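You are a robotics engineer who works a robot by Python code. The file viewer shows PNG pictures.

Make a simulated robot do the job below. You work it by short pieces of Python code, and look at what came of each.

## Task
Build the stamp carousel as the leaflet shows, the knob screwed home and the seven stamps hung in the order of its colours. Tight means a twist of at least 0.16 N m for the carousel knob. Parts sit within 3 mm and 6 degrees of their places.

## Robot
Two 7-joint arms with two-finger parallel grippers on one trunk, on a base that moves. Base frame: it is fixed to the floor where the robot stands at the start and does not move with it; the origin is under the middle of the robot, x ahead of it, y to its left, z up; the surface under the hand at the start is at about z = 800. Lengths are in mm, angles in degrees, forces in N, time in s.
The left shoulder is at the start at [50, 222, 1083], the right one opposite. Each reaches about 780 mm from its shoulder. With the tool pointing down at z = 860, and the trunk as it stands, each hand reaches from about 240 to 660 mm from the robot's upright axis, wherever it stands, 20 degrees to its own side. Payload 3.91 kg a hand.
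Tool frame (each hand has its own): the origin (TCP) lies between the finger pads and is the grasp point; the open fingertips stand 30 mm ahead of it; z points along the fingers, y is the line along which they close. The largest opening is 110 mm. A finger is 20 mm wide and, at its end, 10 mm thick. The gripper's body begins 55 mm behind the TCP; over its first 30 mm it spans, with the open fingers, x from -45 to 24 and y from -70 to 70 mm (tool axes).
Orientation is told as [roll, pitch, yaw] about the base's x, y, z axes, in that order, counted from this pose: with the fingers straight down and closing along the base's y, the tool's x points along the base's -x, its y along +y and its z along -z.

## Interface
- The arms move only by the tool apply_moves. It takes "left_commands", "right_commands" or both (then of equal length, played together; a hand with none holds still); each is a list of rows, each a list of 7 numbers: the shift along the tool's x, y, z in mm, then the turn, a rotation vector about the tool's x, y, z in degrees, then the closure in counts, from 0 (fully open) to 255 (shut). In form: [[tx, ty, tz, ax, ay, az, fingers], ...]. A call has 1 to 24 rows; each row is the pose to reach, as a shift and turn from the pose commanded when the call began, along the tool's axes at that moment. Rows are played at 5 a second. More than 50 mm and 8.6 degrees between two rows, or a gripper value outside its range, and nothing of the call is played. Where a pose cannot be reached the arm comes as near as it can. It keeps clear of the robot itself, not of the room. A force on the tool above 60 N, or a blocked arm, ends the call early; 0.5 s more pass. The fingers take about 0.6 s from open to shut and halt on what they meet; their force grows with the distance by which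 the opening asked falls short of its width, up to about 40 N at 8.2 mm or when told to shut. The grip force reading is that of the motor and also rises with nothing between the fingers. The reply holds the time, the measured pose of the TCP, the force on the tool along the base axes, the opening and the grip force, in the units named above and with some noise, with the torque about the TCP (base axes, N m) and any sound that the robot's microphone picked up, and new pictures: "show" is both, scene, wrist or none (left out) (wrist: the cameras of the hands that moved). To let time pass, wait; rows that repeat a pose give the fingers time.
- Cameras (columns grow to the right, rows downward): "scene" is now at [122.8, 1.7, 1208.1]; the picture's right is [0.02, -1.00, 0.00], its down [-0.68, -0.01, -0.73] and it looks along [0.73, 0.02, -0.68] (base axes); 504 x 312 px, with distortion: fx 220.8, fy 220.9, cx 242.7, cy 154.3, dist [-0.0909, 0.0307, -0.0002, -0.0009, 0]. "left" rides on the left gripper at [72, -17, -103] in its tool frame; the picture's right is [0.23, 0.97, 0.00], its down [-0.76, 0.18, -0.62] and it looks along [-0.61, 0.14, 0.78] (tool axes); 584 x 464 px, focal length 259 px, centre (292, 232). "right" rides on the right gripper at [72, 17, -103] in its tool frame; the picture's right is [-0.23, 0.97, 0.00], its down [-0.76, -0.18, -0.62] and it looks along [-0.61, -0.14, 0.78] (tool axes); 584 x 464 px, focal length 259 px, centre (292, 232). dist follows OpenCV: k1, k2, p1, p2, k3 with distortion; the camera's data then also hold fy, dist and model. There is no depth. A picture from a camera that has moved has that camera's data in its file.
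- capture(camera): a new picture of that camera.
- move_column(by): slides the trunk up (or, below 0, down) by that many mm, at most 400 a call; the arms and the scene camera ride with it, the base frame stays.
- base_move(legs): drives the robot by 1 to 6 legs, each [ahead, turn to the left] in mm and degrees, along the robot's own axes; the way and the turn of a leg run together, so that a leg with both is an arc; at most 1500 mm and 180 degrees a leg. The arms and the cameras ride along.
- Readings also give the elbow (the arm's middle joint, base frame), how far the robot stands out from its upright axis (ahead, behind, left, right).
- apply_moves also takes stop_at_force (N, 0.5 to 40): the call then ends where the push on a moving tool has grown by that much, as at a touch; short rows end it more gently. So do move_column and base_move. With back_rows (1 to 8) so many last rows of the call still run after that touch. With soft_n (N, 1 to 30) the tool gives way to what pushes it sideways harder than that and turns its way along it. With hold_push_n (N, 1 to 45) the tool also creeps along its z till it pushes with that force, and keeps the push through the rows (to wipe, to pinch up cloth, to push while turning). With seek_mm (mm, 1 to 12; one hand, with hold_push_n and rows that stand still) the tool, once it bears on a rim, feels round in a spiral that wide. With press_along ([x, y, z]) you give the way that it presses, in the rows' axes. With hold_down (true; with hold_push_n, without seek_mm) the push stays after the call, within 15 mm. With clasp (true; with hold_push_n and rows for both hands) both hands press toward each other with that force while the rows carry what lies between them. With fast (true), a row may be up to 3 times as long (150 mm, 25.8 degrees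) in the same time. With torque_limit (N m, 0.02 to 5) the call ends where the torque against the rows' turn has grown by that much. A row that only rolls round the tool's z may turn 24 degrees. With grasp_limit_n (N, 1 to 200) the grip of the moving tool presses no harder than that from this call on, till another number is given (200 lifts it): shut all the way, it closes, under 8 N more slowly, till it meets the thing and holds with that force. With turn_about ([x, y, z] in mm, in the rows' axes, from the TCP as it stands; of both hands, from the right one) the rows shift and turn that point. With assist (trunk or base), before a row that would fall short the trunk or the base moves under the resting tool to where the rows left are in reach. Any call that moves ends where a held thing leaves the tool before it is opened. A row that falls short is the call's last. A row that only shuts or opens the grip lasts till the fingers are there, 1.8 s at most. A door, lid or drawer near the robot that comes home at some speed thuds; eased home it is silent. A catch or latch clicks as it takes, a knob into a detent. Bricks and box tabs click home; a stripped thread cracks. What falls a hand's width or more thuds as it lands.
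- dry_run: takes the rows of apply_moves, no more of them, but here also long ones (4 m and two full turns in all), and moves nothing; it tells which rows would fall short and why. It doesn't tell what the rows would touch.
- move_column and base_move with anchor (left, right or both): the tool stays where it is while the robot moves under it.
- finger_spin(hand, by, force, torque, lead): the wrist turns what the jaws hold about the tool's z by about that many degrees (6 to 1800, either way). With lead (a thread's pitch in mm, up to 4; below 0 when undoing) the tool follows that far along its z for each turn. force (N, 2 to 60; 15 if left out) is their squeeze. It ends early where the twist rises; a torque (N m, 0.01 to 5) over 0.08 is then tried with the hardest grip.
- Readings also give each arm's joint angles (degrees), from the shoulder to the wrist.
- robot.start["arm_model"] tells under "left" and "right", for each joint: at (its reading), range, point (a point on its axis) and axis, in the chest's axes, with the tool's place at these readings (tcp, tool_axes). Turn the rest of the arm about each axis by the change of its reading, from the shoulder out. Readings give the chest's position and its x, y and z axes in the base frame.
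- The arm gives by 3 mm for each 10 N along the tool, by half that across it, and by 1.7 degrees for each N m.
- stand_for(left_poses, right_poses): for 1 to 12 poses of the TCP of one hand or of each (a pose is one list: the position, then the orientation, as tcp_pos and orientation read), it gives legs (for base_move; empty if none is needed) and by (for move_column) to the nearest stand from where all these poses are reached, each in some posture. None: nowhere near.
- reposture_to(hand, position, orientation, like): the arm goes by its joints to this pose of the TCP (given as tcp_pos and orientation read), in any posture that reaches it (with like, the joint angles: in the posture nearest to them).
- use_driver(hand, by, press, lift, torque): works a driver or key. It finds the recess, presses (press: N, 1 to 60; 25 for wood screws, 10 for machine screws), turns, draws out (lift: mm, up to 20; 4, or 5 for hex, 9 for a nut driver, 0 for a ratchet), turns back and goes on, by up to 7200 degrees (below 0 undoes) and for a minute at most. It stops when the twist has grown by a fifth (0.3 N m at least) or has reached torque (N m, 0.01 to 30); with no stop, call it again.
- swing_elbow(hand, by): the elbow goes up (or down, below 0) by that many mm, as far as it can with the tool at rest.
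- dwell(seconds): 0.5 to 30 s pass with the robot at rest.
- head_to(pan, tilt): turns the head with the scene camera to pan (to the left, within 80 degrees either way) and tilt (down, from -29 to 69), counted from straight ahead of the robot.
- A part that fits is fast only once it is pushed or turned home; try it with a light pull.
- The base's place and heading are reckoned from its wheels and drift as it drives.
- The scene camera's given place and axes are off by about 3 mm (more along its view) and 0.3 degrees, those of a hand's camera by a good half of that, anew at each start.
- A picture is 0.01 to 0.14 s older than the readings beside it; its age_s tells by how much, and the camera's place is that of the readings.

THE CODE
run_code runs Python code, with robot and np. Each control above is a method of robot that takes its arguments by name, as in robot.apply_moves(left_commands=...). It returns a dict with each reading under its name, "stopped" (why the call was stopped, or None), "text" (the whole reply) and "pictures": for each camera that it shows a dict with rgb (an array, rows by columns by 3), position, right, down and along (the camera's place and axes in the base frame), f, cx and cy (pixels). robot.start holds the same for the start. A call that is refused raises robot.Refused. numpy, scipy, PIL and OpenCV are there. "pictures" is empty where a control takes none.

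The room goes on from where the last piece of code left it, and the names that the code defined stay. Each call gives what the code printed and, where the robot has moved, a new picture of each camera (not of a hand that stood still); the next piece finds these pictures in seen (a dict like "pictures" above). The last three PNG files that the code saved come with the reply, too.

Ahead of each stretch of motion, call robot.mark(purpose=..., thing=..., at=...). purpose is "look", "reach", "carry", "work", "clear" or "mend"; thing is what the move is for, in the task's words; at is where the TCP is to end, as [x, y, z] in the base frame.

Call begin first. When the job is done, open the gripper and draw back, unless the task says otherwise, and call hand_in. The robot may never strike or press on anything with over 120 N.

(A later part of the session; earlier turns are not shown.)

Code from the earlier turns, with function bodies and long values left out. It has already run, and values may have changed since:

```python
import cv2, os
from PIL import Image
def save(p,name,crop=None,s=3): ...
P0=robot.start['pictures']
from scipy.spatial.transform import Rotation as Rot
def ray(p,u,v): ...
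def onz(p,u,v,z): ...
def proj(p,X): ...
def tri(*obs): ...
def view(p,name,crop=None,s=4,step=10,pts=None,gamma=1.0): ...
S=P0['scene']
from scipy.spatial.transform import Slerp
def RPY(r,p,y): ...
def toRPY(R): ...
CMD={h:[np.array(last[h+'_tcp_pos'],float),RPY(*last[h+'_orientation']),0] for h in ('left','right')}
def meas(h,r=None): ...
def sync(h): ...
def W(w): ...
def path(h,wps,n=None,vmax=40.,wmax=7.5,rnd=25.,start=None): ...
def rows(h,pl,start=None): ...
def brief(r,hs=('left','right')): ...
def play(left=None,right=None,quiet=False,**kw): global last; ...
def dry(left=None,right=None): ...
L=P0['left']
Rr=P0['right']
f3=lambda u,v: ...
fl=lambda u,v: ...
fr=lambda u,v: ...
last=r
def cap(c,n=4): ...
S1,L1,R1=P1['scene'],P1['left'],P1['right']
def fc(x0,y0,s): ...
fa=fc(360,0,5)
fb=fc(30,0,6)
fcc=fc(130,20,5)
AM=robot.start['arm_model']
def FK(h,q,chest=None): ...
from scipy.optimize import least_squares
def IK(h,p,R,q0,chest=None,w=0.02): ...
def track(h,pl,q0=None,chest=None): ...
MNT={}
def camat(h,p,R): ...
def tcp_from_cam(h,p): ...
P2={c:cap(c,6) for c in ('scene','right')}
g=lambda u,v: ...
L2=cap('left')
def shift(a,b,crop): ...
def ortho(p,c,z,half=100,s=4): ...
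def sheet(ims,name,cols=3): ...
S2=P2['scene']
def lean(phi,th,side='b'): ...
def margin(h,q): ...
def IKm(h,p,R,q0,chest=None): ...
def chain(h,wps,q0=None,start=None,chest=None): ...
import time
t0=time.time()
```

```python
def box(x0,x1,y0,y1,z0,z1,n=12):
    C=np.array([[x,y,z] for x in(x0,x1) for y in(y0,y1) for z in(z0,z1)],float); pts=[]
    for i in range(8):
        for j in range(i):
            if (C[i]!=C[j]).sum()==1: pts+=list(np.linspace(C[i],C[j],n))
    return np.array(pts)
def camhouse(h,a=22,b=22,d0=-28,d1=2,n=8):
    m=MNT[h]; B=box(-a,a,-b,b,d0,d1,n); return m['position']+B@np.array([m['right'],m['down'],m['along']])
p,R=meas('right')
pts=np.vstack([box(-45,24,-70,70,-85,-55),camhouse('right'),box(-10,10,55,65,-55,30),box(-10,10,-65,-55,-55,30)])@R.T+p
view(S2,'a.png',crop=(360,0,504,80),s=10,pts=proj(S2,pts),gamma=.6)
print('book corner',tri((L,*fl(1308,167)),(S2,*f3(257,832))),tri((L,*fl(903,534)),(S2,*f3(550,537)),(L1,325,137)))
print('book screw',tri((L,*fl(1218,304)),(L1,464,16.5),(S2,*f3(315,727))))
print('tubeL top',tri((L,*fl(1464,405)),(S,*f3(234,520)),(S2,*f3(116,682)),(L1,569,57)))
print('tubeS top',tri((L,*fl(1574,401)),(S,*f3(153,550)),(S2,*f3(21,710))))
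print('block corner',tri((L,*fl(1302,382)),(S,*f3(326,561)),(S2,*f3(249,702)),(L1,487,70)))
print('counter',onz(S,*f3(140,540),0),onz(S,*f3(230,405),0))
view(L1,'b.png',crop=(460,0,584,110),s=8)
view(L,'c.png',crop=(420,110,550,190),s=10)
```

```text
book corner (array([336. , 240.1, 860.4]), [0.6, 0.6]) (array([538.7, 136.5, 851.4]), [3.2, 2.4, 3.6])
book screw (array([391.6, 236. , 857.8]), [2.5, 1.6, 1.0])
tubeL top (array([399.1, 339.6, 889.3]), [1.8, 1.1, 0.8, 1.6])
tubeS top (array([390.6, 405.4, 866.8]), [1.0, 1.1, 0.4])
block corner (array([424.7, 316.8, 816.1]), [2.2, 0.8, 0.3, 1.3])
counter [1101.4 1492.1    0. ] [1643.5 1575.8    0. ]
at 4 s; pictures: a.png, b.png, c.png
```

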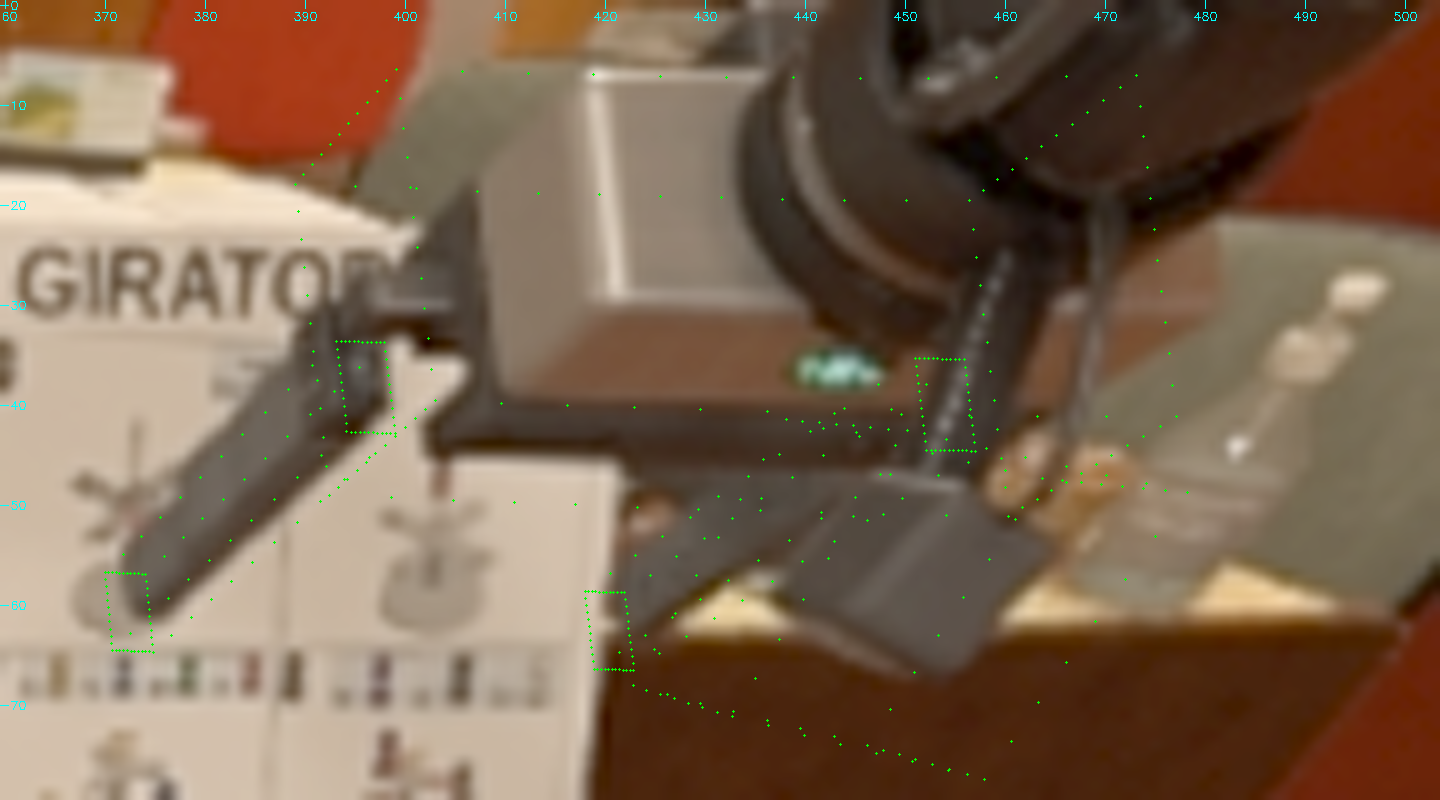

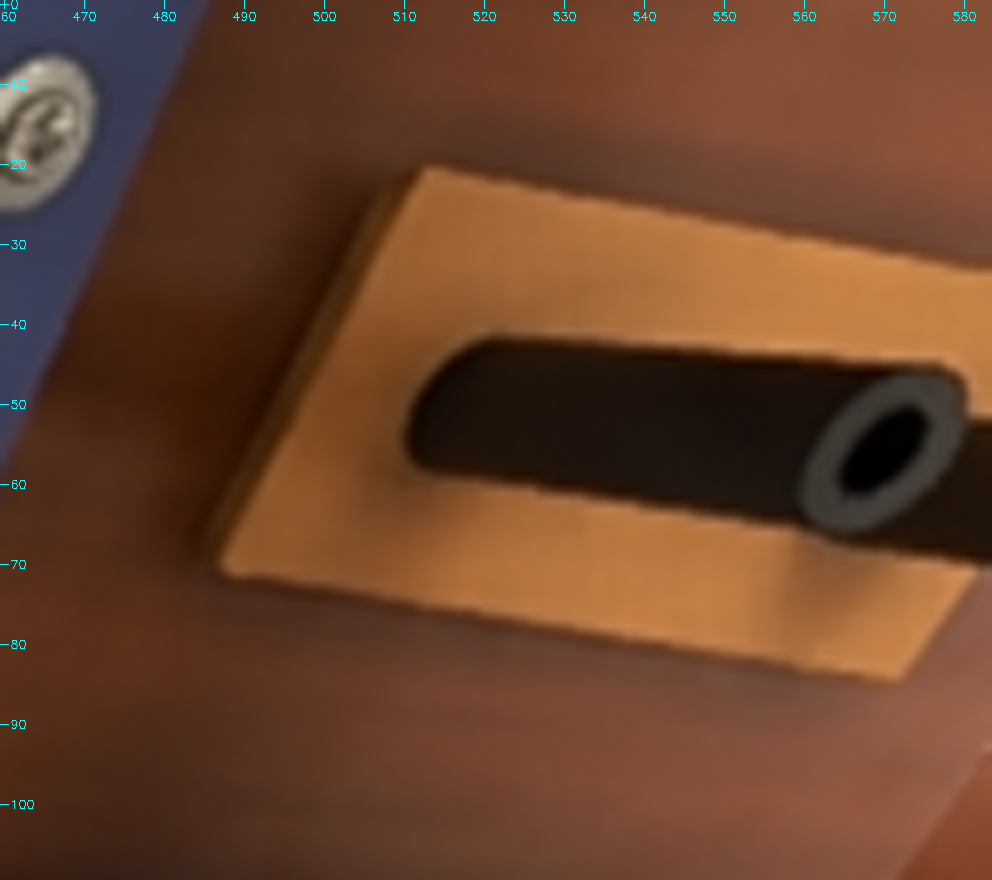

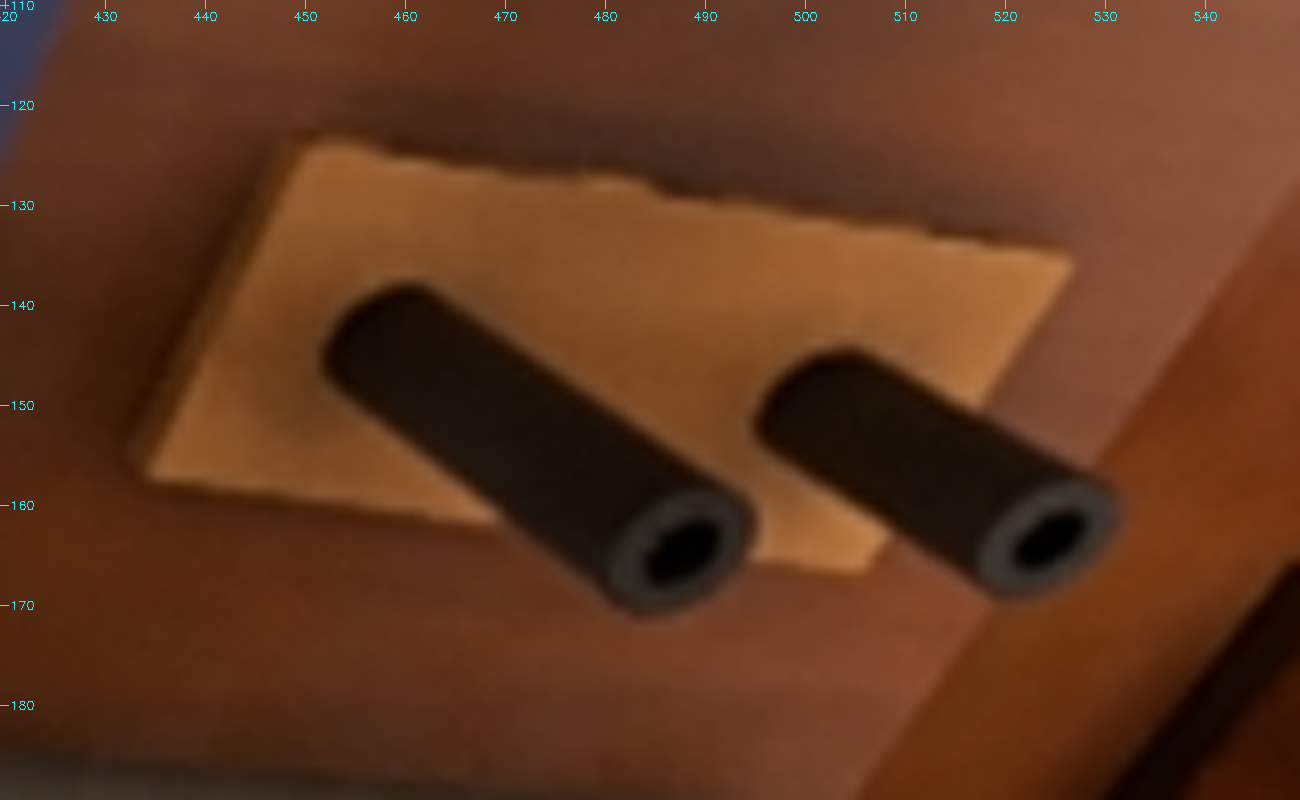

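```python
TZ=807.
def grid(x0,x1,y0,y1,z0,z1,d=8):
    xs,ys,zs=[np.linspace(a,b,max(2,int(abs(b-a)/d)+2)) for a,b in((x0,x1),(y0,y1),(z0,z1))]
    G=np.array(np.meshgrid(xs,ys,zs,indexing='ij')).reshape(3,-1).T
    return G[np.isin(G[:,0],[x0,x1])|np.isin(G[:,1],[y0,y1])|np.isin(G[:,2],[z0,z1])]
def handpts(h,w):
    m=MNT[h]; parts={}
    f=np.vstack([grid(-10,10,w/2,w/2+10,8,30,4),grid(-10,10,w/2,w/2+18,-55,8,5)])
    parts['finger']=np.vstack([f,f*[1,-1,1]])
    parts['body']=np.vstack([grid(-45,24,-70,70,-85,-55,5),grid(-45,32,-70,70,-135,-85)])
    parts['cam']=m['position']+grid(-19,19,-19,19,-28,2,6)@np.array([m['right'],m['down'],m['along']])
    a=np.linspace(0,2*np.pi,24,endpoint=False)
    parts['wrist']=np.array([[48*np.cos(t),48*np.sin(t),z] for t in a for z in np.linspace(-240,-135,10)])
    return parts
def d_cyl(P,c,r,z0,z1):
    a=np.hypot(P[:,0]-c[0],P[:,1]-c[1])-r; b=np.maximum(z0-P[:,2],P[:,2]-z1)
    return np.minimum(np.maximum(a,b),0)+np.hypot(np.maximum(a,0),np.maximum(b,0))
def d_box(P,c,yaw,hs,tilt=0):
    Q=np.abs((P-np.array(c))@Rot.from_euler('yz',[tilt,yaw],degrees=True).as_matrix())-np.array(hs)
    return np.minimum(Q.max(1),0)+np.linalg.norm(np.maximum(Q,0),axis=1)
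OBS={}
def cyl(n,c,r,z0,z1): OBS[n]=lambda P,c=tuple(c):d_cyl(P,c,r,z0,z1)
def obox(n,c,yaw,hs,tilt=0): OBS[n]=lambda P:d_box(P,c,yaw,hs,tilt)
OBS['table']=lambda P:P[:,2]-TZ
ROD=np.array([473.5,-25.7])
cyl('base',ROD,60,TZ,822);cyl('rod',ROD,4,TZ,1003)
for n,uv in dict(a=(70,632),b=(207,428),c=(388,417),d=(322,612)).items(): print('tray',onz(S2,*f3(*uv),838))
for uv in [(257,832),(362,548),(550,537),(515,817)]: print('book',onz(S2,*f3(*uv),857))
for n,uv in dict(white=(423,437),black=(1292,375),purple=(1497,560)).items(): print(n,onz(S2,*f3(*uv),862))
print('purple',tri((R1,55,203),(Rr,*fr(192,678)),(S,*f3(1388,447))),onz(R1,55,203,862))
print('white',onz(L,*fl(1060,703),862))
print('knob',tri((R1,*fcc(965,1116)),(L1,*fb(432,1146))))
```

```text
tray [458.1 451.8 838. ]
tray [671.2 486.6 838. ]
tray [689. 320. 838.]
tray [481.1 283.  838. ]
book [337.2 241.9 857. ]
book [522.1 264.3 857. ]
book [536.3 133.1 857. ]
book [351.1 112.1 857. ]
white [634.7 259.2 862. ]
black [ 743.1 -524.4  862. ]
purple [ 520.7 -533.   862. ]
purple (array([ 515.6, -531.9,  867. ]), [2.1, 1.8, 2.9]) [ 518.5 -535.5  862. ]
white [625.3 254.8 862. ]
knob (array([ 713.3, -182.2,  821.9]), [0.2, 0.2])
at 4 s; pictures: none, as the robot has not moved
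```

```python
obox('book',(437,184,832),6,(96,74,27)); obox('tray',(575,385,823),8,(110,88,17)); obox('block',(394,372,812),6,(26,62,5))
obox('booklet',(640,120,812),6,(60,100,8))
obox('leafR',(885,-334,937),6.5,(5,220,155),28); obox('leafL',(790,230,937),6.5,(5,240,155),28)
obox('driver',(712,-350,820),-8,(16,110,14))
ST=dict(red=[421.5,-166],green=[484.8,-162],blue=[552,-163.4],yellow=[616.4,-183.2],purple=[519,-534],black=[738,-523],white=[628,256])
for n,c in ST.items(): cyl(n,c,16,TZ,863)
cyl('tubeS',(392,407),9,816,866);cyl('tubeL',(399,339),9,816,891);cyl('knob',(713,-182),13,TZ,826)
cyl('sp4',(565,-348.5),78,TZ,812);cyl('sp4hub',(565,-348.5),12,TZ,832);cyl('sp3',(682,-72),56,TZ,812);cyl('sp3hub',(682,-72),12,TZ,832)
def clear(h,pl,skip=(),held=None,w=None,top=4,sub=3,start=None):
    res={}; prev=start or CMD[h]
    for i,(p,R,g) in enumerate(pl):
        hp=handpts(h,w if w is not None else 110*(1-g/255))
        if held is not None: hp['held']=held
        sl=Slerp([0,1],Rot.from_matrix([prev[1],R]))
        for a in np.linspace(0,1,sub+1)[1:]:
            pp=prev[0]*(1-a)+p*a; RR=sl(a).as_matrix()
            for k,Q in hp.items():
                P=Q@RR.T+pp
                for n,f in OBS.items():
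                    if n in skip or (k,n) in skip: continue
                    d=f(P).min()
                    if d<res.get((k,n),(1e9,))[0]: res[(k,n)]=(round(float(d),1),i)
        prev=(p,R,g)
    print('clear',h,len(pl),sorted(res.items(),key=lambda x:x[1][0])[:top])
sync('left')
RL=lean(96,45); zt=RL[:,2]
holdS=np.array([392,407,856.]); gS=holdS-14*zt; preS=gS-50*zt
pl=path('left',[(preS+[10,-15,70],RL,W(46)),(preS,RL,W(46))])
clear('left',pl); dry(left=pl); print(preS,track('left',pl))
clear('left',path('left',[(gS,)],start=list(pl[-1])),start=pl[-1])
```

```text
clear left 16 [(('finger', 'tubeS'), (27.9, 15)), (('finger', 'tray'), (47.4, 15)), (('finger', 'block'), (56.1, 15)), (('finger', 'table'), (66.0, 15))]
every row is in reach
[387.3 452.  901.3] (array([ 111.1,  108.8, -112.6,   96.2,  127.9,  -92.4,  -94.9]), np.float64(0.003422338220111792))
clear left 3 [(('finger', 'tubeS'), (14.0, 2)), (('finger', 'block'), (20.6, 2)), (('finger', 'tray'), (29.9, 2)), (('finger', 'table'), (30.6, 2))]
at 4 s; pictures: scene
```

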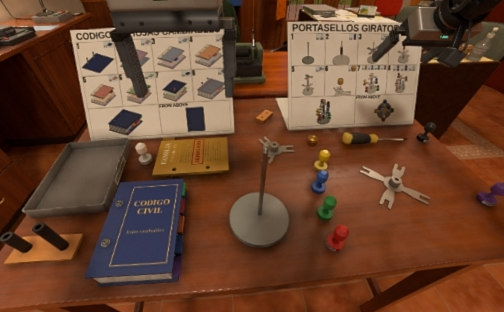

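```python
robot.mark(purpose='reach',thing='short spacer tube',at=gS.round(1).tolist())
play(left=pl)
L3=cap('left'); print(tcp_from_cam('left',L3)[0],toRPY(tcp_from_cam('left',L3)[1]),CMD['left'][0])
def circ(c,r,z,n=36): 
    a=np.linspace(0,2*np.pi,n,endpoint=False); return np.stack([c[0]+r*np.cos(a),c[1]+r*np.sin(a),np.full(n,z,float)],1)
pts=np.vstack([circ((392,407),9,866),circ((392,407),9,816),circ((399,339),9,891),circ((399,339),9,816)])
view(L3,'a.png',crop=(200,40,420,280),s=5,pts=proj(L3,pts),gamma=.7)
```

```text
t 7.8 stopped: None
  left [386.6, 454.1, 899.7] [-0.2, -44.8, -83.7] F [0.3, 0.1, 0.0] M [-0.03, 0.01, 0.03] w 45.9 gf 0.0 q [106.5, 108.4, -110.1, 96.1, 128.9, -91.0, -96.3]
   left joints allow a turn about the tool's z of : [80.0, -280.0]
[389.4 454.8 900.3] [ -0.2 -44.9 -83.7] [387.3 452.  901.3]
at 8 s; pictures: scene, left, a.png
```

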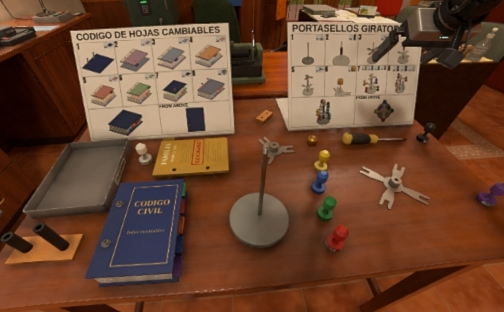

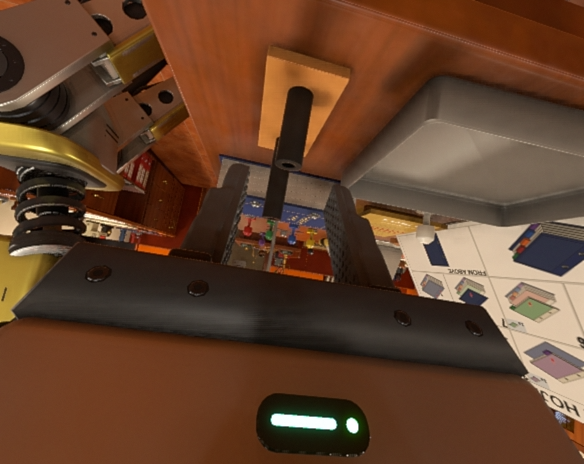

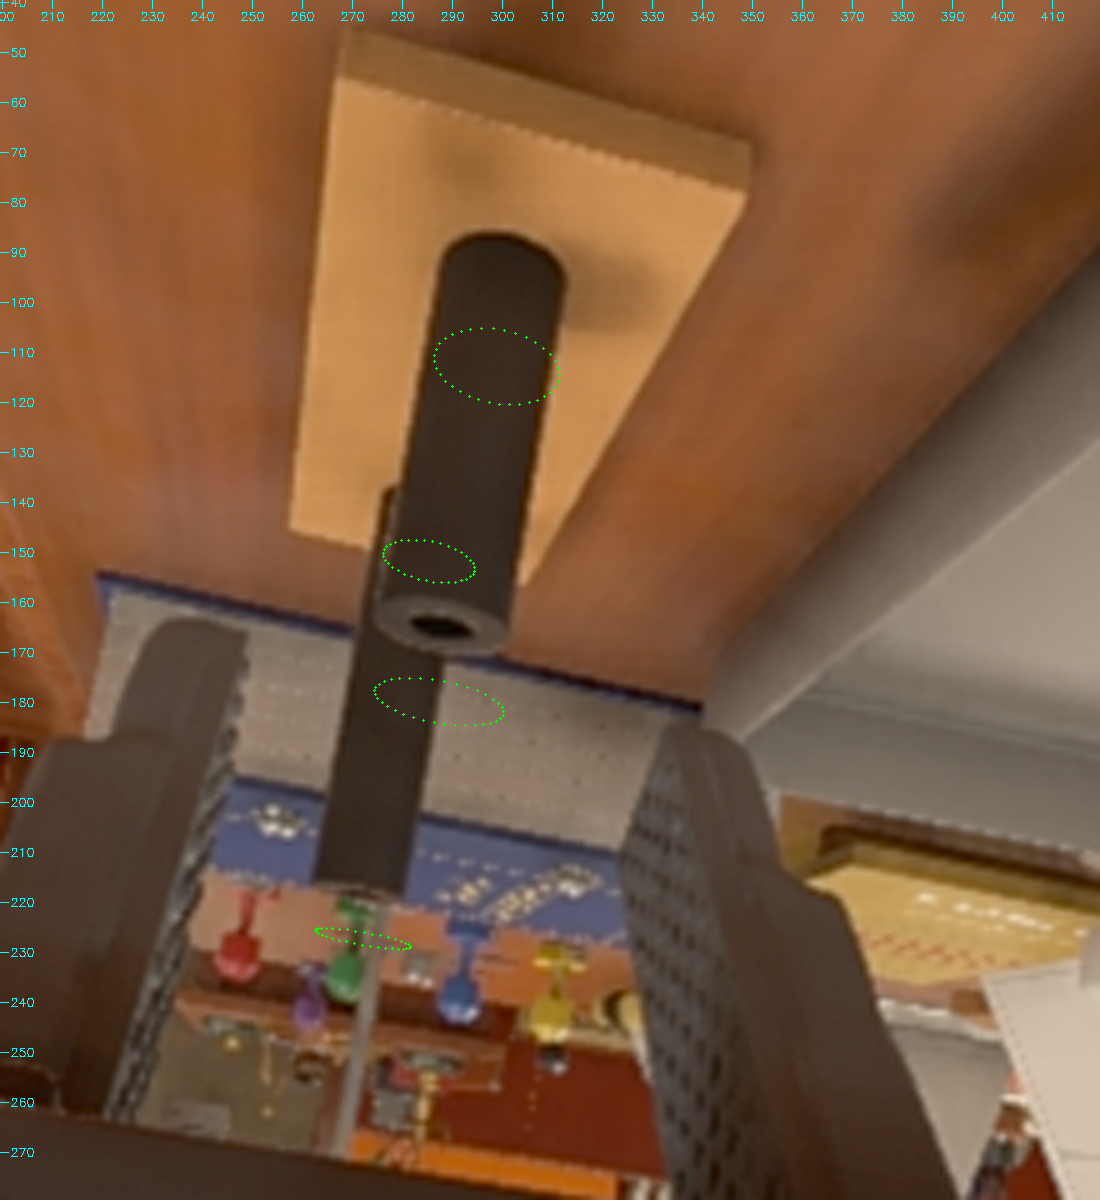

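```python
f=fc(200,40,5); fL=fc(420,110,10); fL1=fc(460,0,8)
print('S top',tri((L3,*f(441,624)),(L,*fL(1050,538))),tri((L3,*f(441,624)),(L,*fL(1050,538)),(S,*f3(153,550)),(S2,*f3(21,710))))
print('S foot',tri((L3,*f(503,270)),(L,*fL(826,408))))
print('L top',tri((L3,*f(358,886)),(L,*fL(684,553)),(L1,*fL1(884,451))))
print('block far-left',tri((L3,*f(746,191)),(L,*fL(866,573)),(L1,*fL1(902,681))))
print('block near-left',tri((L3,*f(337,76)),(L,*fL(1076,260))))
print('block near-right',tri((L3,*f(289,529)),(L,*fL(312,146)),(L1,*fL1(427,165))))
X=tri((L3,*f(746,191)),(L,*fL(866,573)),(L1,*fL1(902,681)))[0]
o,d=ray(L3,*f(752,143)); t=((X-o)[:2]@d[:2])/(d[:2]@d[:2]); print('table',o+t*d)
o,d=ray(L3,*f(240,982)); t=(-166-o[1])/d[1]; print('redtop',o+t*d)
view(L3,'a.png',crop=(230,210,330,280),s=12,gamma=.7)
```

```text
S top (array([390.8, 412.9, 857.8]), [1.5, 1.5]) (array([392.5, 412.9, 859.6]), [3.8, 1.0, 3.1, 1.5])
S foot (array([391. , 415.1, 807.4]), [1.9, 1.9])
L top (array([397.7, 345.1, 883. ]), [2.3, 1.9, 1.6])
block far-left (array([413.3, 442.6, 807. ]), [1.8, 1.7, 1.4])
block near-left (array([363.7, 436.5, 806.1]), [1.9, 1.9])
block near-right (array([375.1, 317.6, 807.8]), [2.2, 2.1, 1.4])
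table [411.6 441.9 799.7]
redtop [ 421.  -166.   861.1]
at 8 s; pictures: a.png
```

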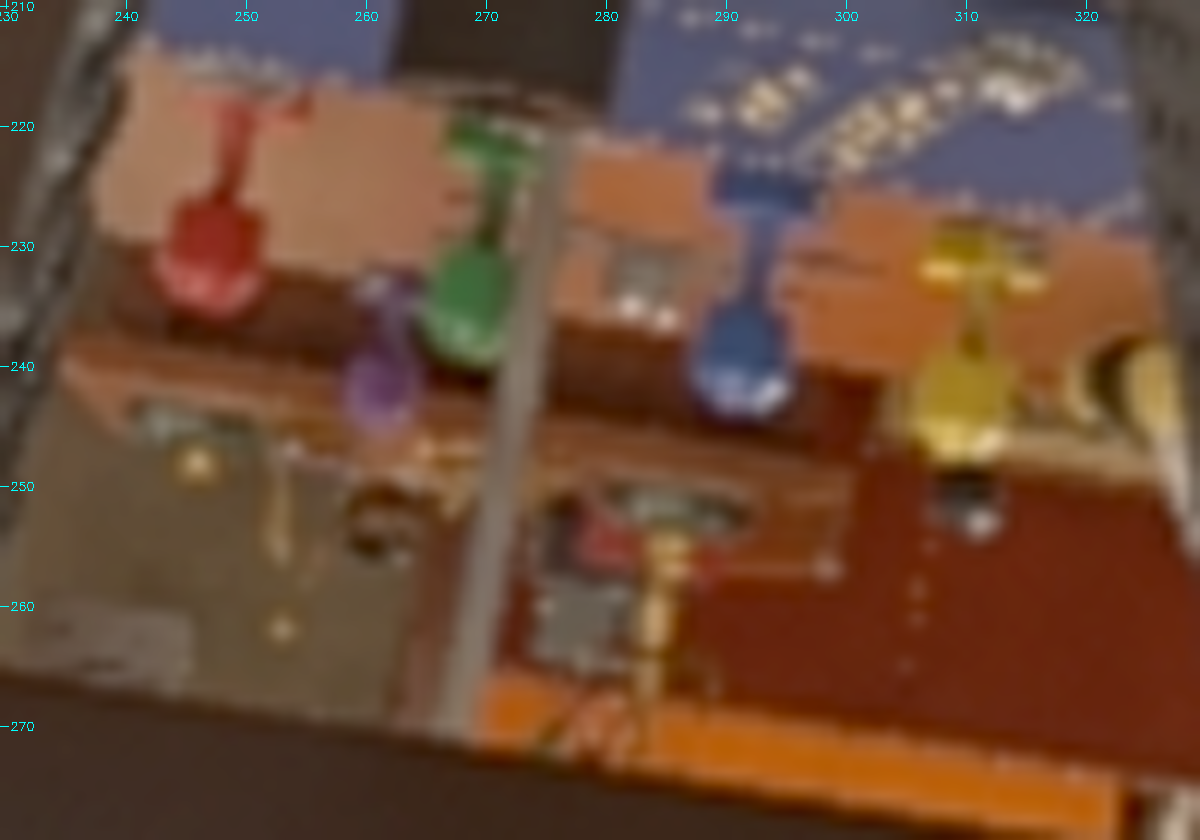

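```python
for h,sg in (('left',-1),('right',1)):
    MNT[h]['position']=np.array([72.,17*sg,-103.3])
def toolcam(h): return camat(h,np.zeros(3),np.eye(3))
def crop(p,c,s=10,pts=None,gamma=.6,step=10):
    view(p,'_t.png',crop=c,s=s,pts=pts,gamma=gamma,step=step); return np.array(Image.open('_t.png'))
def fpts(h,w):
    return proj(toolcam(h),[[x,sg*w/2,z] for sg in(-1,1) for x in(-10,10) for z in np.arange(-50,31,2)])
sheet([crop(L2,(150,135,210,200),pts=fpts('left',110)),crop(L3,(215,150,275,215),pts=fpts('left',45.9)),crop(L3,(305,170,365,235),pts=fpts('left',45.9)),crop(L2,(360,185,420,250),pts=fpts('left',110)),
       crop(R1,(170,185,230,250),pts=fpts('right',110)),crop(R1,(370,135,430,200),pts=fpts('right',110))],'a.png',cols=3)
print(onz(L3,*f(441,624),858), tcp_from_cam('left',L3)[0])
```

```text
[389.1 414.5 858. ] [388.2 454.6 900.6]
at 8 s; pictures: _t.png, a.png
```

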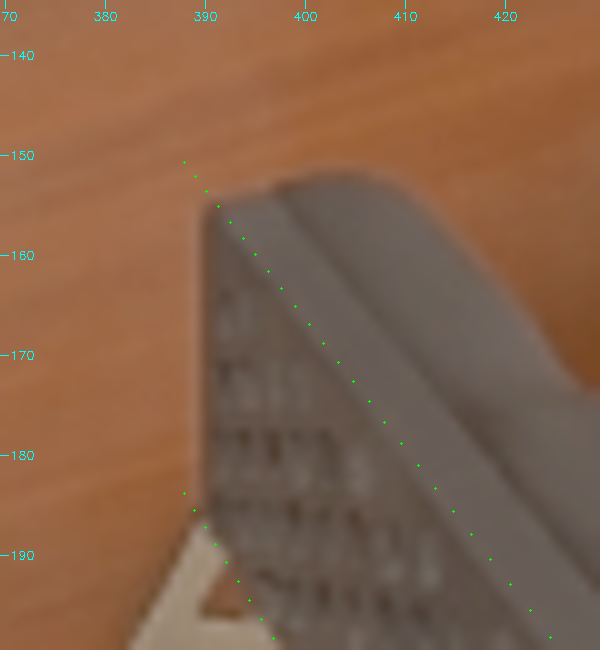

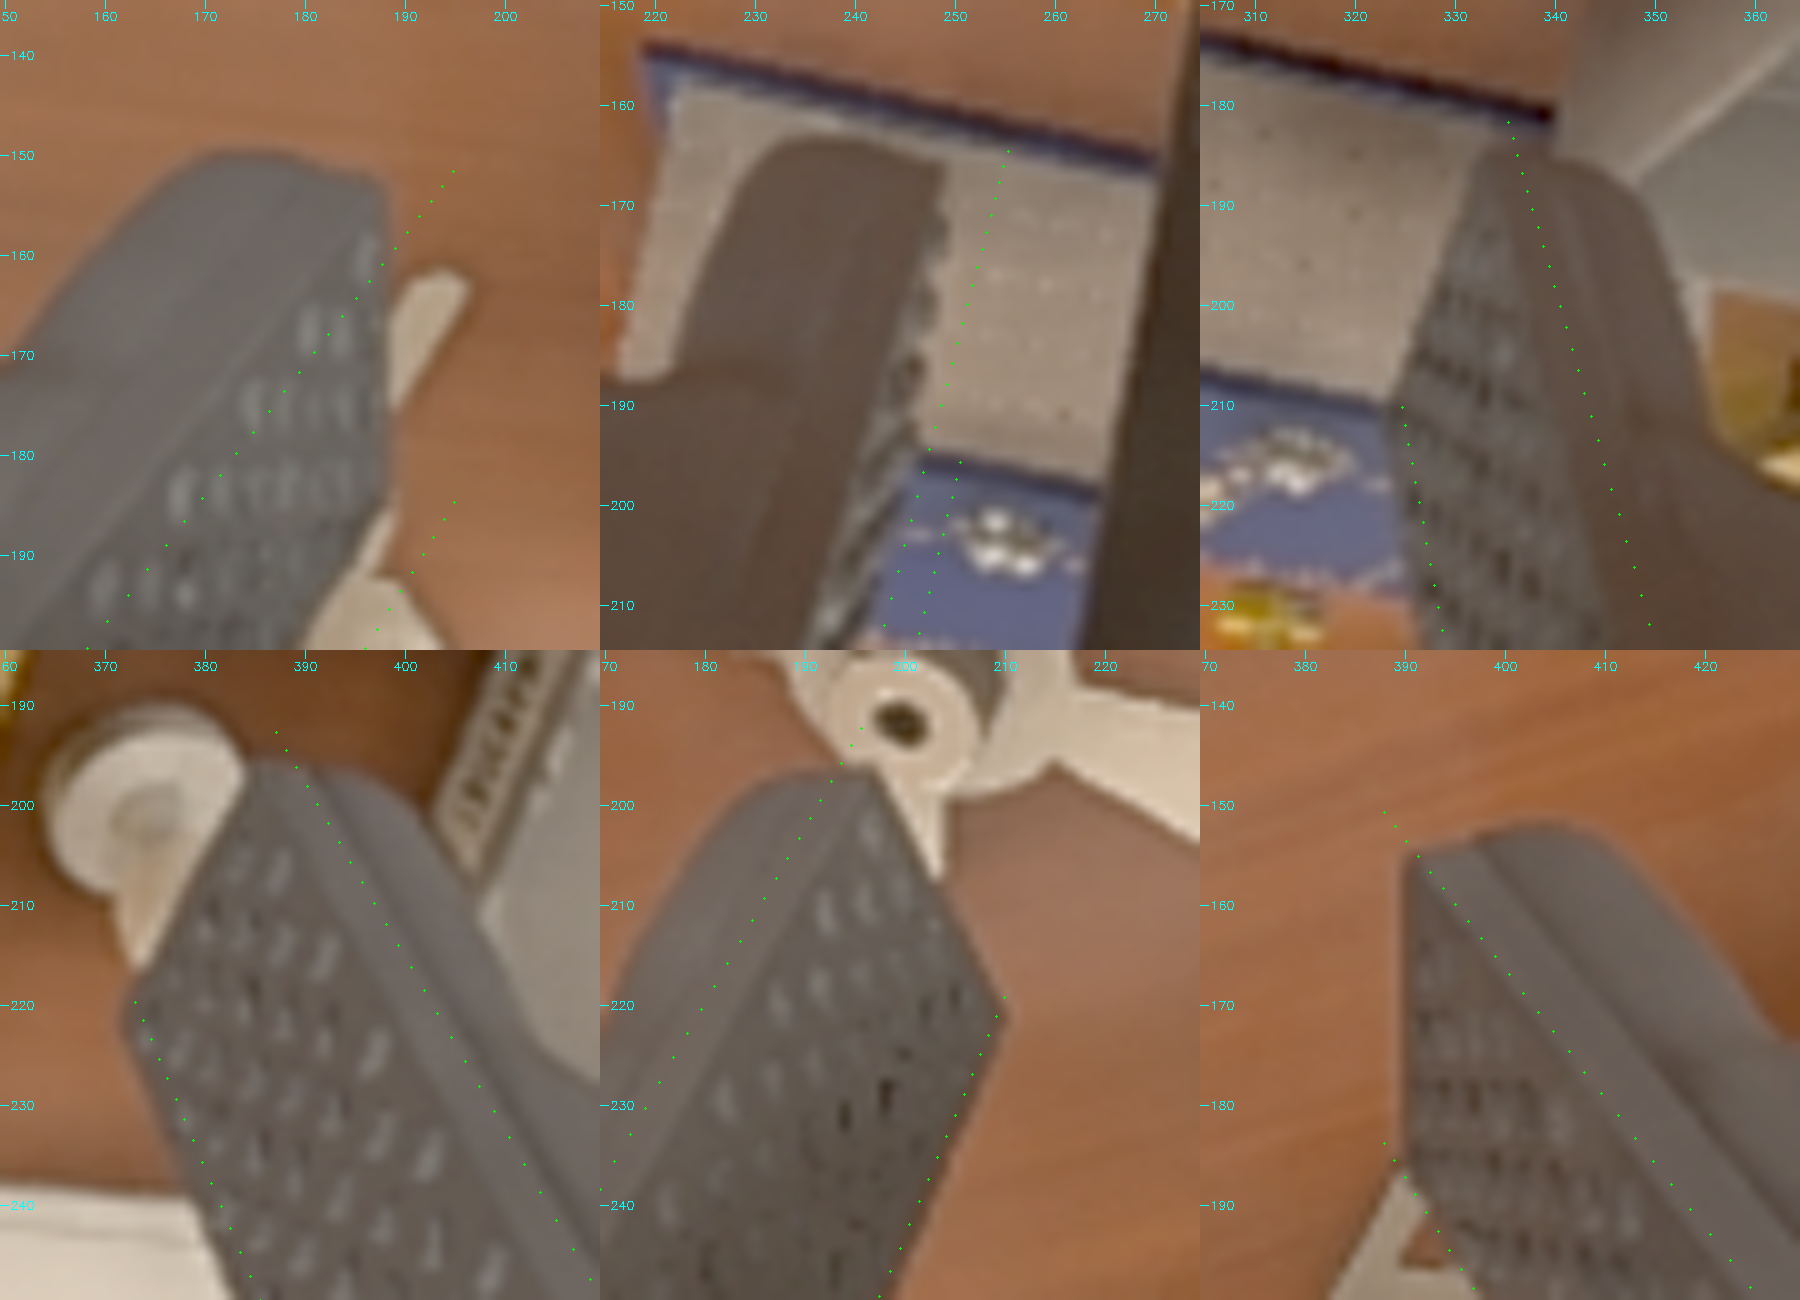

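```python
PIC={'S0':(S,'scene'),'L0':(L,'left'),'R0':(Rr,'right'),'S1':(S1,'scene'),'L1':(L1,'left'),'R1':(R1,'right'),'S2':(S2,'scene'),'L3':(L3,'left'),'R2':(P2['right'],'right')}
OB={}
def ob(n,**k): OB.setdefault(n,{}).update(k)
ob('rodtop',L1=fb(555,303),R1=fa(936,516))
ob('rodfoot',L1=fb(1031,230),R1=fa(343,336),S2=f3(779,638),L0=fl(601,328),S0=f3(775,507))
ob('greentop',L1=fb(118,88),R1=fcc(914,477),L0=fl(245,306),R0=fr(1070,438))
ob('bluetop',L1=fb(235,540),R1=fcc(955,744),R0=fr(1094,578))
ob('yellowtop',L1=fb(218,848),R1=fcc(923,964))
ob('redtop',L0=fl(188,134),R1=fcc(836,151),R0=fr(1026,275),L3=f(239,982))
ob('sp4top',R0=fr(674,628),R1=fcc(350,861),S2=f3(1190,539),S0=f3(1128,440))
ob('sp3top',L0=fl(523,635),R1=fa(129,1097),S2=f3(824,432),S0=f3(813,356))
ob('hole1',L1=(283,161),R1=fa(750,735),L0=fl(806,577),S2=f3(622,502))
ob('hole2',L1=(334,167),R1=fa(1091,635),L0=fl(938,590),S2=f3(522,508))
ob('Stop',L3=f(441,624),L0=fL(1050,538),S0=f3(153,550),S2=f3(21,710))
ob('Ltop',L3=f(358,886),L0=fL(684,553),L1=fL1(884,451),S0=f3(234,520),S2=f3(116,682))
ob('bFL',L3=f(746,191),L0=fL(866,573),L1=fL1(902,681))
ob('bNL',L3=f(337,76),L0=fL(1076,260))
ob('bNR',L3=f(289,529),L0=fL(312,146),L1=fL1(427,165))
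ob('bFR',L0=fL(145,477),L1=fL1(220,574),S0=f3(326,561),S2=f3(249,702))
ob('screw',L0=fl(1218,304),L1=(464,16.5),S2=f3(315,727),S0=f3(392,564))
ob('leafBR',R2=g(1397,753),S2=f3(1239,372),S0=f3(1188,314))
ob('leafTL',R2=g(18,208),S2=f3(863,64),S0=f3(848,40))
ob('leafknob',R2=g(584,577),S2=f3(1022,244),S0=f3(989,196))
ob('leafmid',R2=g(1087,720),S2=f3(1152,331),S0=f3(1107,277))
FING=[('left',110,-1,1,188,153),('left',110,-1,-1,189,184.5),('left',110,1,1,384.3,195.7),('left',110,1,-1,371.3,221.3),
      ('left',45.9,-1,1,249,165.7),('left',45.9,-1,-1,245.5,194.5),('left',45.9,1,1,332.7,184.5),('left',45.9,1,-1,322.7,210),
      ('right',110,-1,1,197,196.3),('right',110,-1,-1,210.3,221.3),('right',110,1,1,389.5,154.7),('right',110,1,-1,389.5,186)]
def adj(p,e):
    A=np.stack([p[k] for k in('right','down','along')],1); q=dict(p)
    q['position']=p['position']+A@e[:3]; A=A@Rot.from_rotvec(e[3:],degrees=True).as_matrix()
    q['right'],q['down'],q['along']=A.T; return q
CAL={c:np.zeros(6) for c in('scene','left','right')}
def BA(verbose=True):
    pn=list(PIC); ln=list(OB); cams=['scene','left','right']
    X0=[tri(*[(PIC[k][0],*uv) for k,uv in OB[n].items()])[0] for n in ln]
    def unpack(x):
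        E=dict(zip(cams,x[:18].reshape(3,6))); b=x[18:21]; ab=x[21:23]; N=x[23:23+6*len(pn)].reshape(-1,6); X=x[23+6*len(pn):].reshape(-1,3)
        C={}
        for i,k in enumerate(pn):
            p=adj(PIC[k][0],E[PIC[k][1]]+N[i])
            if k in('S0','L0','R0'):
                Z=Rot.from_euler('z',b[2],degrees=True).as_matrix()
                for a in('position','right','down','along'): p[a]=Z@p[a]
                p['position']=p['position']+[b[0],b[1],0]
            C[k]=p
        return E,b,ab,N,X,C
    def res(x):
        E,b,ab,N,X,C=unpack(x); r=[]
        for k in pn:
            idx=[i for i,n in enumerate(ln) if k in OB[n]]
            if idx: r.append(((proj(C[k],X[idx])-np.array([OB[ln[i]][k] for i in idx]))/.5).ravel())
        for h,w,sy,sx,u,v in FING: r.append((proj(adj(toolcam(h),E[h]),[sx*ab[0],sy*w/2,ab[1]])[0]-[u,v])/.6)
        r+= [E['scene']/[2.5,2.5,4,.3,.3,.3],E['left']/[1.7,1.7,2.2,.18,.18,.18],E['right']/[1.7,1.7,2.2,.18,.18,.18],b/[3,2,.3],(ab-[10,28.5])/[.5,1.5],(N/[.6,.6,.6,.07,.07,.07]).ravel()]
        return np.concatenate(r)
    x0=np.r_[np.zeros(21),10,28.5,np.zeros(6*len(pn)),np.ravel(X0)]
    s=least_squares(res,x0,loss='soft_l1',f_scale=2,max_nfev=30)
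    E,b,ab,N,X,C=unpack(s.x); CAL.update(E)
    if verbose:
        for c in cams: print(c,np.round(E[c],2).tolist())
        print('base',b,'pad',ab,'cost',s.cost,len(s.fun)-len(s.x))
        for i,n in enumerate(ln): print(n,X[i],{k:round(float(np.linalg.norm(proj(C[k],X[i])[0]-uv)),1) for k,uv in OB[n].items()})
        for i,k in enumerate(pn): print(k,np.round(N[i],2).tolist())
    return dict(zip(ln,X)),C
LM,CC=BA()
```

```text
scene [0.13, 1.2, 0.89, -0.43, -0.19, 0.06]
left [2.29, 0.23, 1.6, -0.02, 0.03, -0.22]
right [-0.66, -0.17, -1.21, 0.06, 0.01, -0.02]
base [-0.7  0.2  0. ] pad [ 9.3 27.7] cost 34.10170475490476 107
rodtop [ 473.5  -23.6 1001.2] {'L1': 0.1, 'R1': 0.1}
rodfoot [472.9 -24.  827.1] {'L1': 0.2, 'R1': 0.2, 'S2': 0.2, 'L0': 0.1, 'S0': 0.5}
greentop [ 485.2 -161.4  859.6] {'L1': 0.1, 'R1': 0.3, 'L0': 0.2, 'R0': 0.2}
bluetop [ 552.8 -162.2  858.5] {'L1': 0.6, 'R1': 0.3, 'R0': 1.0}
yellowtop [ 618.1 -182.6  859.8] {'L1': 0.1, 'R1': 0.1}
redtop [ 422.2 -165.8  859.5] {'L0': 0.3, 'R1': 0.1, 'R0': 0.3, 'L3': 0.7}
sp4top [ 567.6 -351.1  819.6] {'R0': 0.8, 'R1': 0.3, 'S2': 0.2, 'S0': 0.5}
sp3top [684.4 -70.5 821.7] {'L0': 0.3, 'R1': 0.2, 'S2': 0.4, 'S0': 0.5}
hole1 [596.5  96.  822.5] {'L1': 0.5, 'R1': 0.2, 'L0': 0.5, 'S2': 0.2}
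hole2 [586.7 173.7 824.5] {'L1': 0.1, 'R1': 0.1, 'L0': 0.2, 'S2': 0.3}
Stop [391.1 415.5 858.2] {'L3': 0.2, 'L0': 0.2, 'S0': 0.2, 'S2': 0.2}
Ltop [398.1 346.3 882.5] {'L3': 0.3, 'L0': 0.4, 'L1': 0.1, 'S0': 0.9, 'S2': 0.3}
bFL [413.2 443.1 807.3] {'L3': 0.1, 'L0': 0.2, 'L1': 0.3}
bNL [364.2 437.6 807.2] {'L3': 0.0, 'L0': 0.1}
bNR [375.6 318.4 808. ] {'L3': 0.3, 'L0': 0.3, 'L1': 0.0}
bFR [425.7 325.1 805.8] {'L0': 0.5, 'L1': 0.3, 'S0': 0.2, 'S2': 0.2}
screw [391.4 241.1 850.3] {'L0': 0.6, 'L1': 0.2, 'S2': 0.4, 'S0': 0.1}
leafBR [ 819.2 -539.   804.1] {'R2': 0.3, 'S2': 0.5, 'S0': 0.5}
leafTL [ 920.5 -105.3 1066.3] {'R2': 0.1, 'S2': 0.1, 'S0': 0.4}
leafknob [ 856.1 -272.4  924. ] {'R2': 0.1, 'S2': 0.1, 'S0': 0.5}
leafmid [ 829.1 -427.7  844.4] {'R2': 0.1, 'S2': 0.2, 'S0': 0.2}
S0 [0.02, 0.12, -0.18, -0.01, 0.0, -0.01]
L0 [0.42, 0.63, -0.36, -0.04, 0.03, -0.03]
R0 [-0.39, 0.14, 0.06, -0.01, -0.04, 0.03]
S1 [-0.0, -0.0, -0.0, 0.0, -0.0, 0.0]
L1 [-0.48, -0.77, 0.28, 0.02, -0.03, 0.01]
R1 [0.68, -0.01, -0.09, 0.01, 0.08, -0.02]
S2 [-0.01, -0.05, 0.2, -0.0, -0.01, 0.01]
L3 [0.09, -0.13, 0.05, 0.03, -0.0, 0.01]
R2 [-0.1, 0.11, -0.08, -0.0, -0.02, -0.02]
at 8 s; pictures: none, as the robot has not moved
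```

```python
def cc(c,n=4):
    p=cap(c,n); q=adj(p,CAL[c]); q['raw']=p; return q
def here(h,p=None):
    p=p or robot.capture(camera=h)['pictures'][h]; p=p.get('raw',p)
    a,R=tcp_from_cam(h,p); print('here',h,'off',a-CMD[h][0],Rot.from_matrix(R@CMD[h][1].T).as_rotvec(degrees=True)); CMD[h][0]=a; CMD[h][1]=R
TZ=800.
ROD=np.array([473.2,-23.8])
cyl('base',ROD,60,TZ,820);cyl('rod',ROD,4,TZ,1002)
ST.update(red=[422.2,-165.8],green=[485.2,-161.4],blue=[552.8,-162.2],yellow=[618.1,-182.6])
for n,c in ST.items(): cyl(n,c,16,TZ,860)
cyl('tubeS',(391.1,415.5),9,808,858);cyl('tubeL',(398.1,346.3),9,808,883);obox('block',(394.5,381,804),6,(25,60,4))
obox('book',(440,187,826),6,(98,76,26))
here('left',L3)
holdS=np.array([391.1,415.5,848.]); gS=holdS-14*zt
pl=path('left',[(gS,RL,W(30))],vmax=25)
clear('left',pl)
play(left=pl+[(gS,RL,255)]*2)
L4=cc('left'); print(tcp_from_cam('left',L4['raw'])[0],gS)
view(L4,'a.png',crop=(210,40,390,280),s=5,pts=proj(L4,np.vstack([circ((391.1,415.5),9,858),circ((391.1,415.5),9,808)])),gamma=.7)
```

```text
here left off [ 0.9  2.6 -0.6] [0.1 0.2 0.1]
clear left 4 [(('finger', 'tubeS'), (5.9, 3)), (('finger', 'block'), (21.6, 3)), (('finger', 'table'), (29.6, 3)), (('finger', 'tray'), (34.9, 3))]
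t 9.7 stopped: None
  left [388.9, 423.5, 859.0] [0.6, -44.9, -84.6] F [-0.5, -0.7, 0.4] M [0.01, 0.01, 0.02] w 16.8 gf 40.3 q [102.9, 107.9, -114.9, 101.1, 129.1, -81.3, -98.2]
   left_mean force : [-0.05, -0.04, 0.2]
   right_mean force : [0.11, -0.01, -0.2]
   left joints allow a turn about the tool's z of : [80.0, -280.0]
[389.4 425.4 858.8] [390.1 425.3 857.9]
at 10 s; pictures: scene, left, a.png
```

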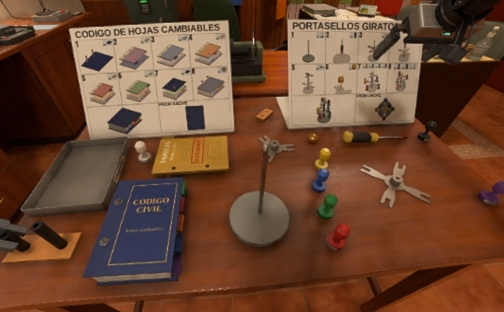

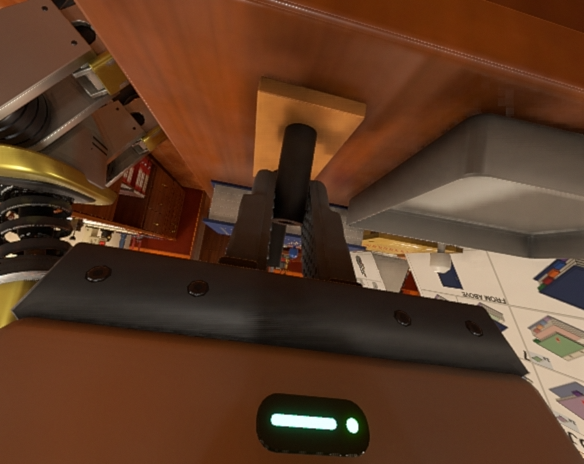

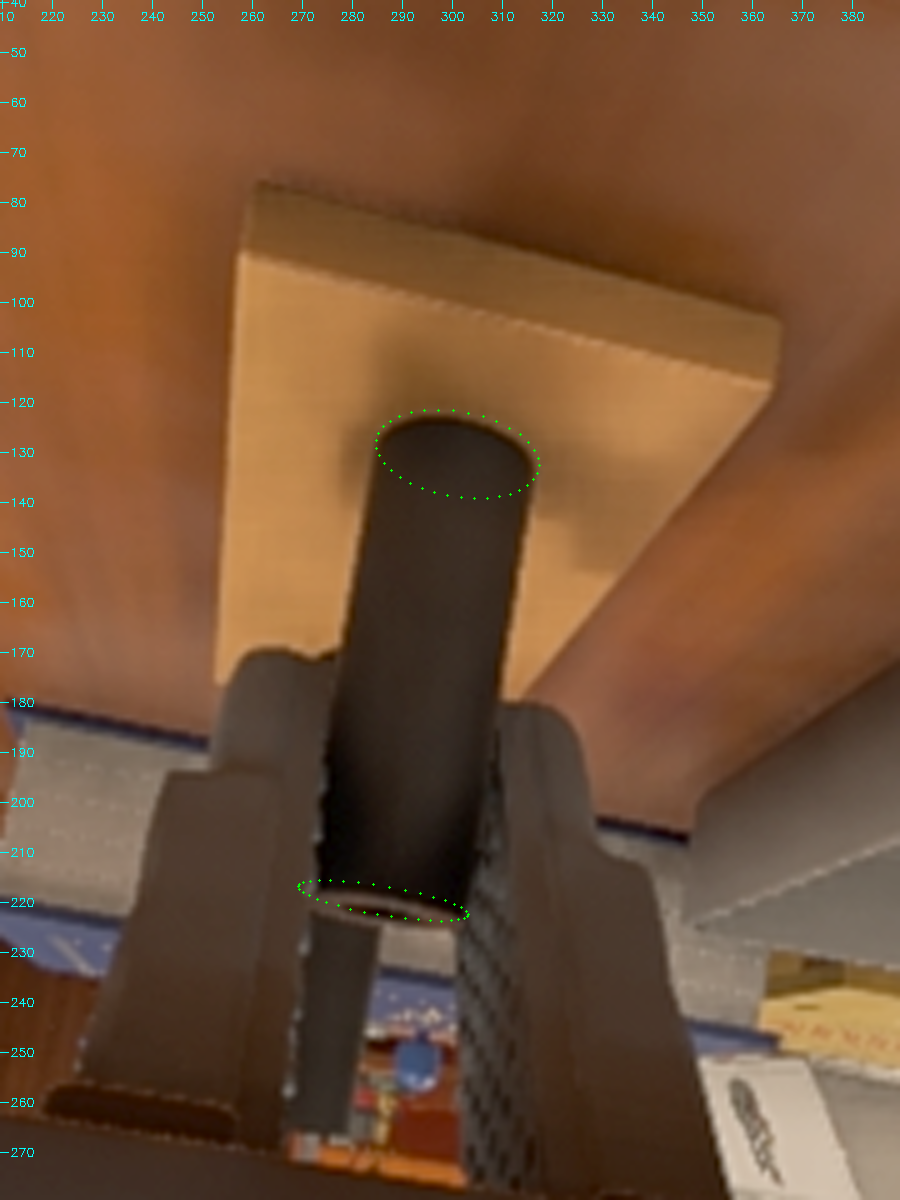

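```python
def heldcyl(h,c,r,z0,z1,pose=None):
    p,R=pose or CMD[h][:2]
    P=np.vstack([circ(c,r,z,12) for z in np.linspace(z0,z1,6)]); return (P-p)@R
hS=heldcyl('left',(391.1,415.5),8.5,808,858)
offS=gS-np.array([391.1,415.5,808])   # TCP minus tube bottom
tg=np.r_[ROD,1011]+offS
pl=path('left',[(gS+[0,0,110],),(tg+[-10,90,6],),(tg,)])
clear('left',pl,held=hS,w=17,skip=('tubeS',('held','block')));dry(left=pl)
robot.mark(purpose='carry',thing='short spacer tube',at=(np.r_[ROD,827]+offS).round(1).tolist())
play(left=pl)
L5=cc('left');S5=cc('scene'); print(tcp_from_cam('left',L5['raw'])[0],toRPY(tcp_from_cam('left',L5['raw'])[1]),tg)
rodp=np.vstack([circ(ROD,4,z,16) for z in(1001,950,900,827)])
sheet([crop(L5,(250,20,350,240),s=5,pts=proj(L5,rodp)),crop(S5,(230,100,300,230),s=8,pts=proj(S5,rodp))],'a.png',2); os.remove('_t.png')
```

```text
clear left 16 [(('held', 'rod'), (9.3, 15)), (('held', 'table'), (12.4, 0)), (('finger', 'block'), (26.0, 0)), (('finger', 'rod'), (31.1, 15))]
every row is in reach
t 13.4 stopped: None
  left [469.1, -15.7, 1061.9] [0.2, -45.0, -84.4] F [0.2, 1.0, -0.5] M [0.0, -0.02, 0.0] w 16.8 gf 39.6 q [115.7, 39.8, -94.0, 119.6, 117.9, -46.4, -6.7]
   left joints allow a turn about the tool's z of : [170.0, -210.0]
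[ 469.5  -13.7 1062.2] [  0.3 -45.1 -84.5] [ 472.2  -14.  1060.9]
at 13 s; pictures: scene, left, a.png
```

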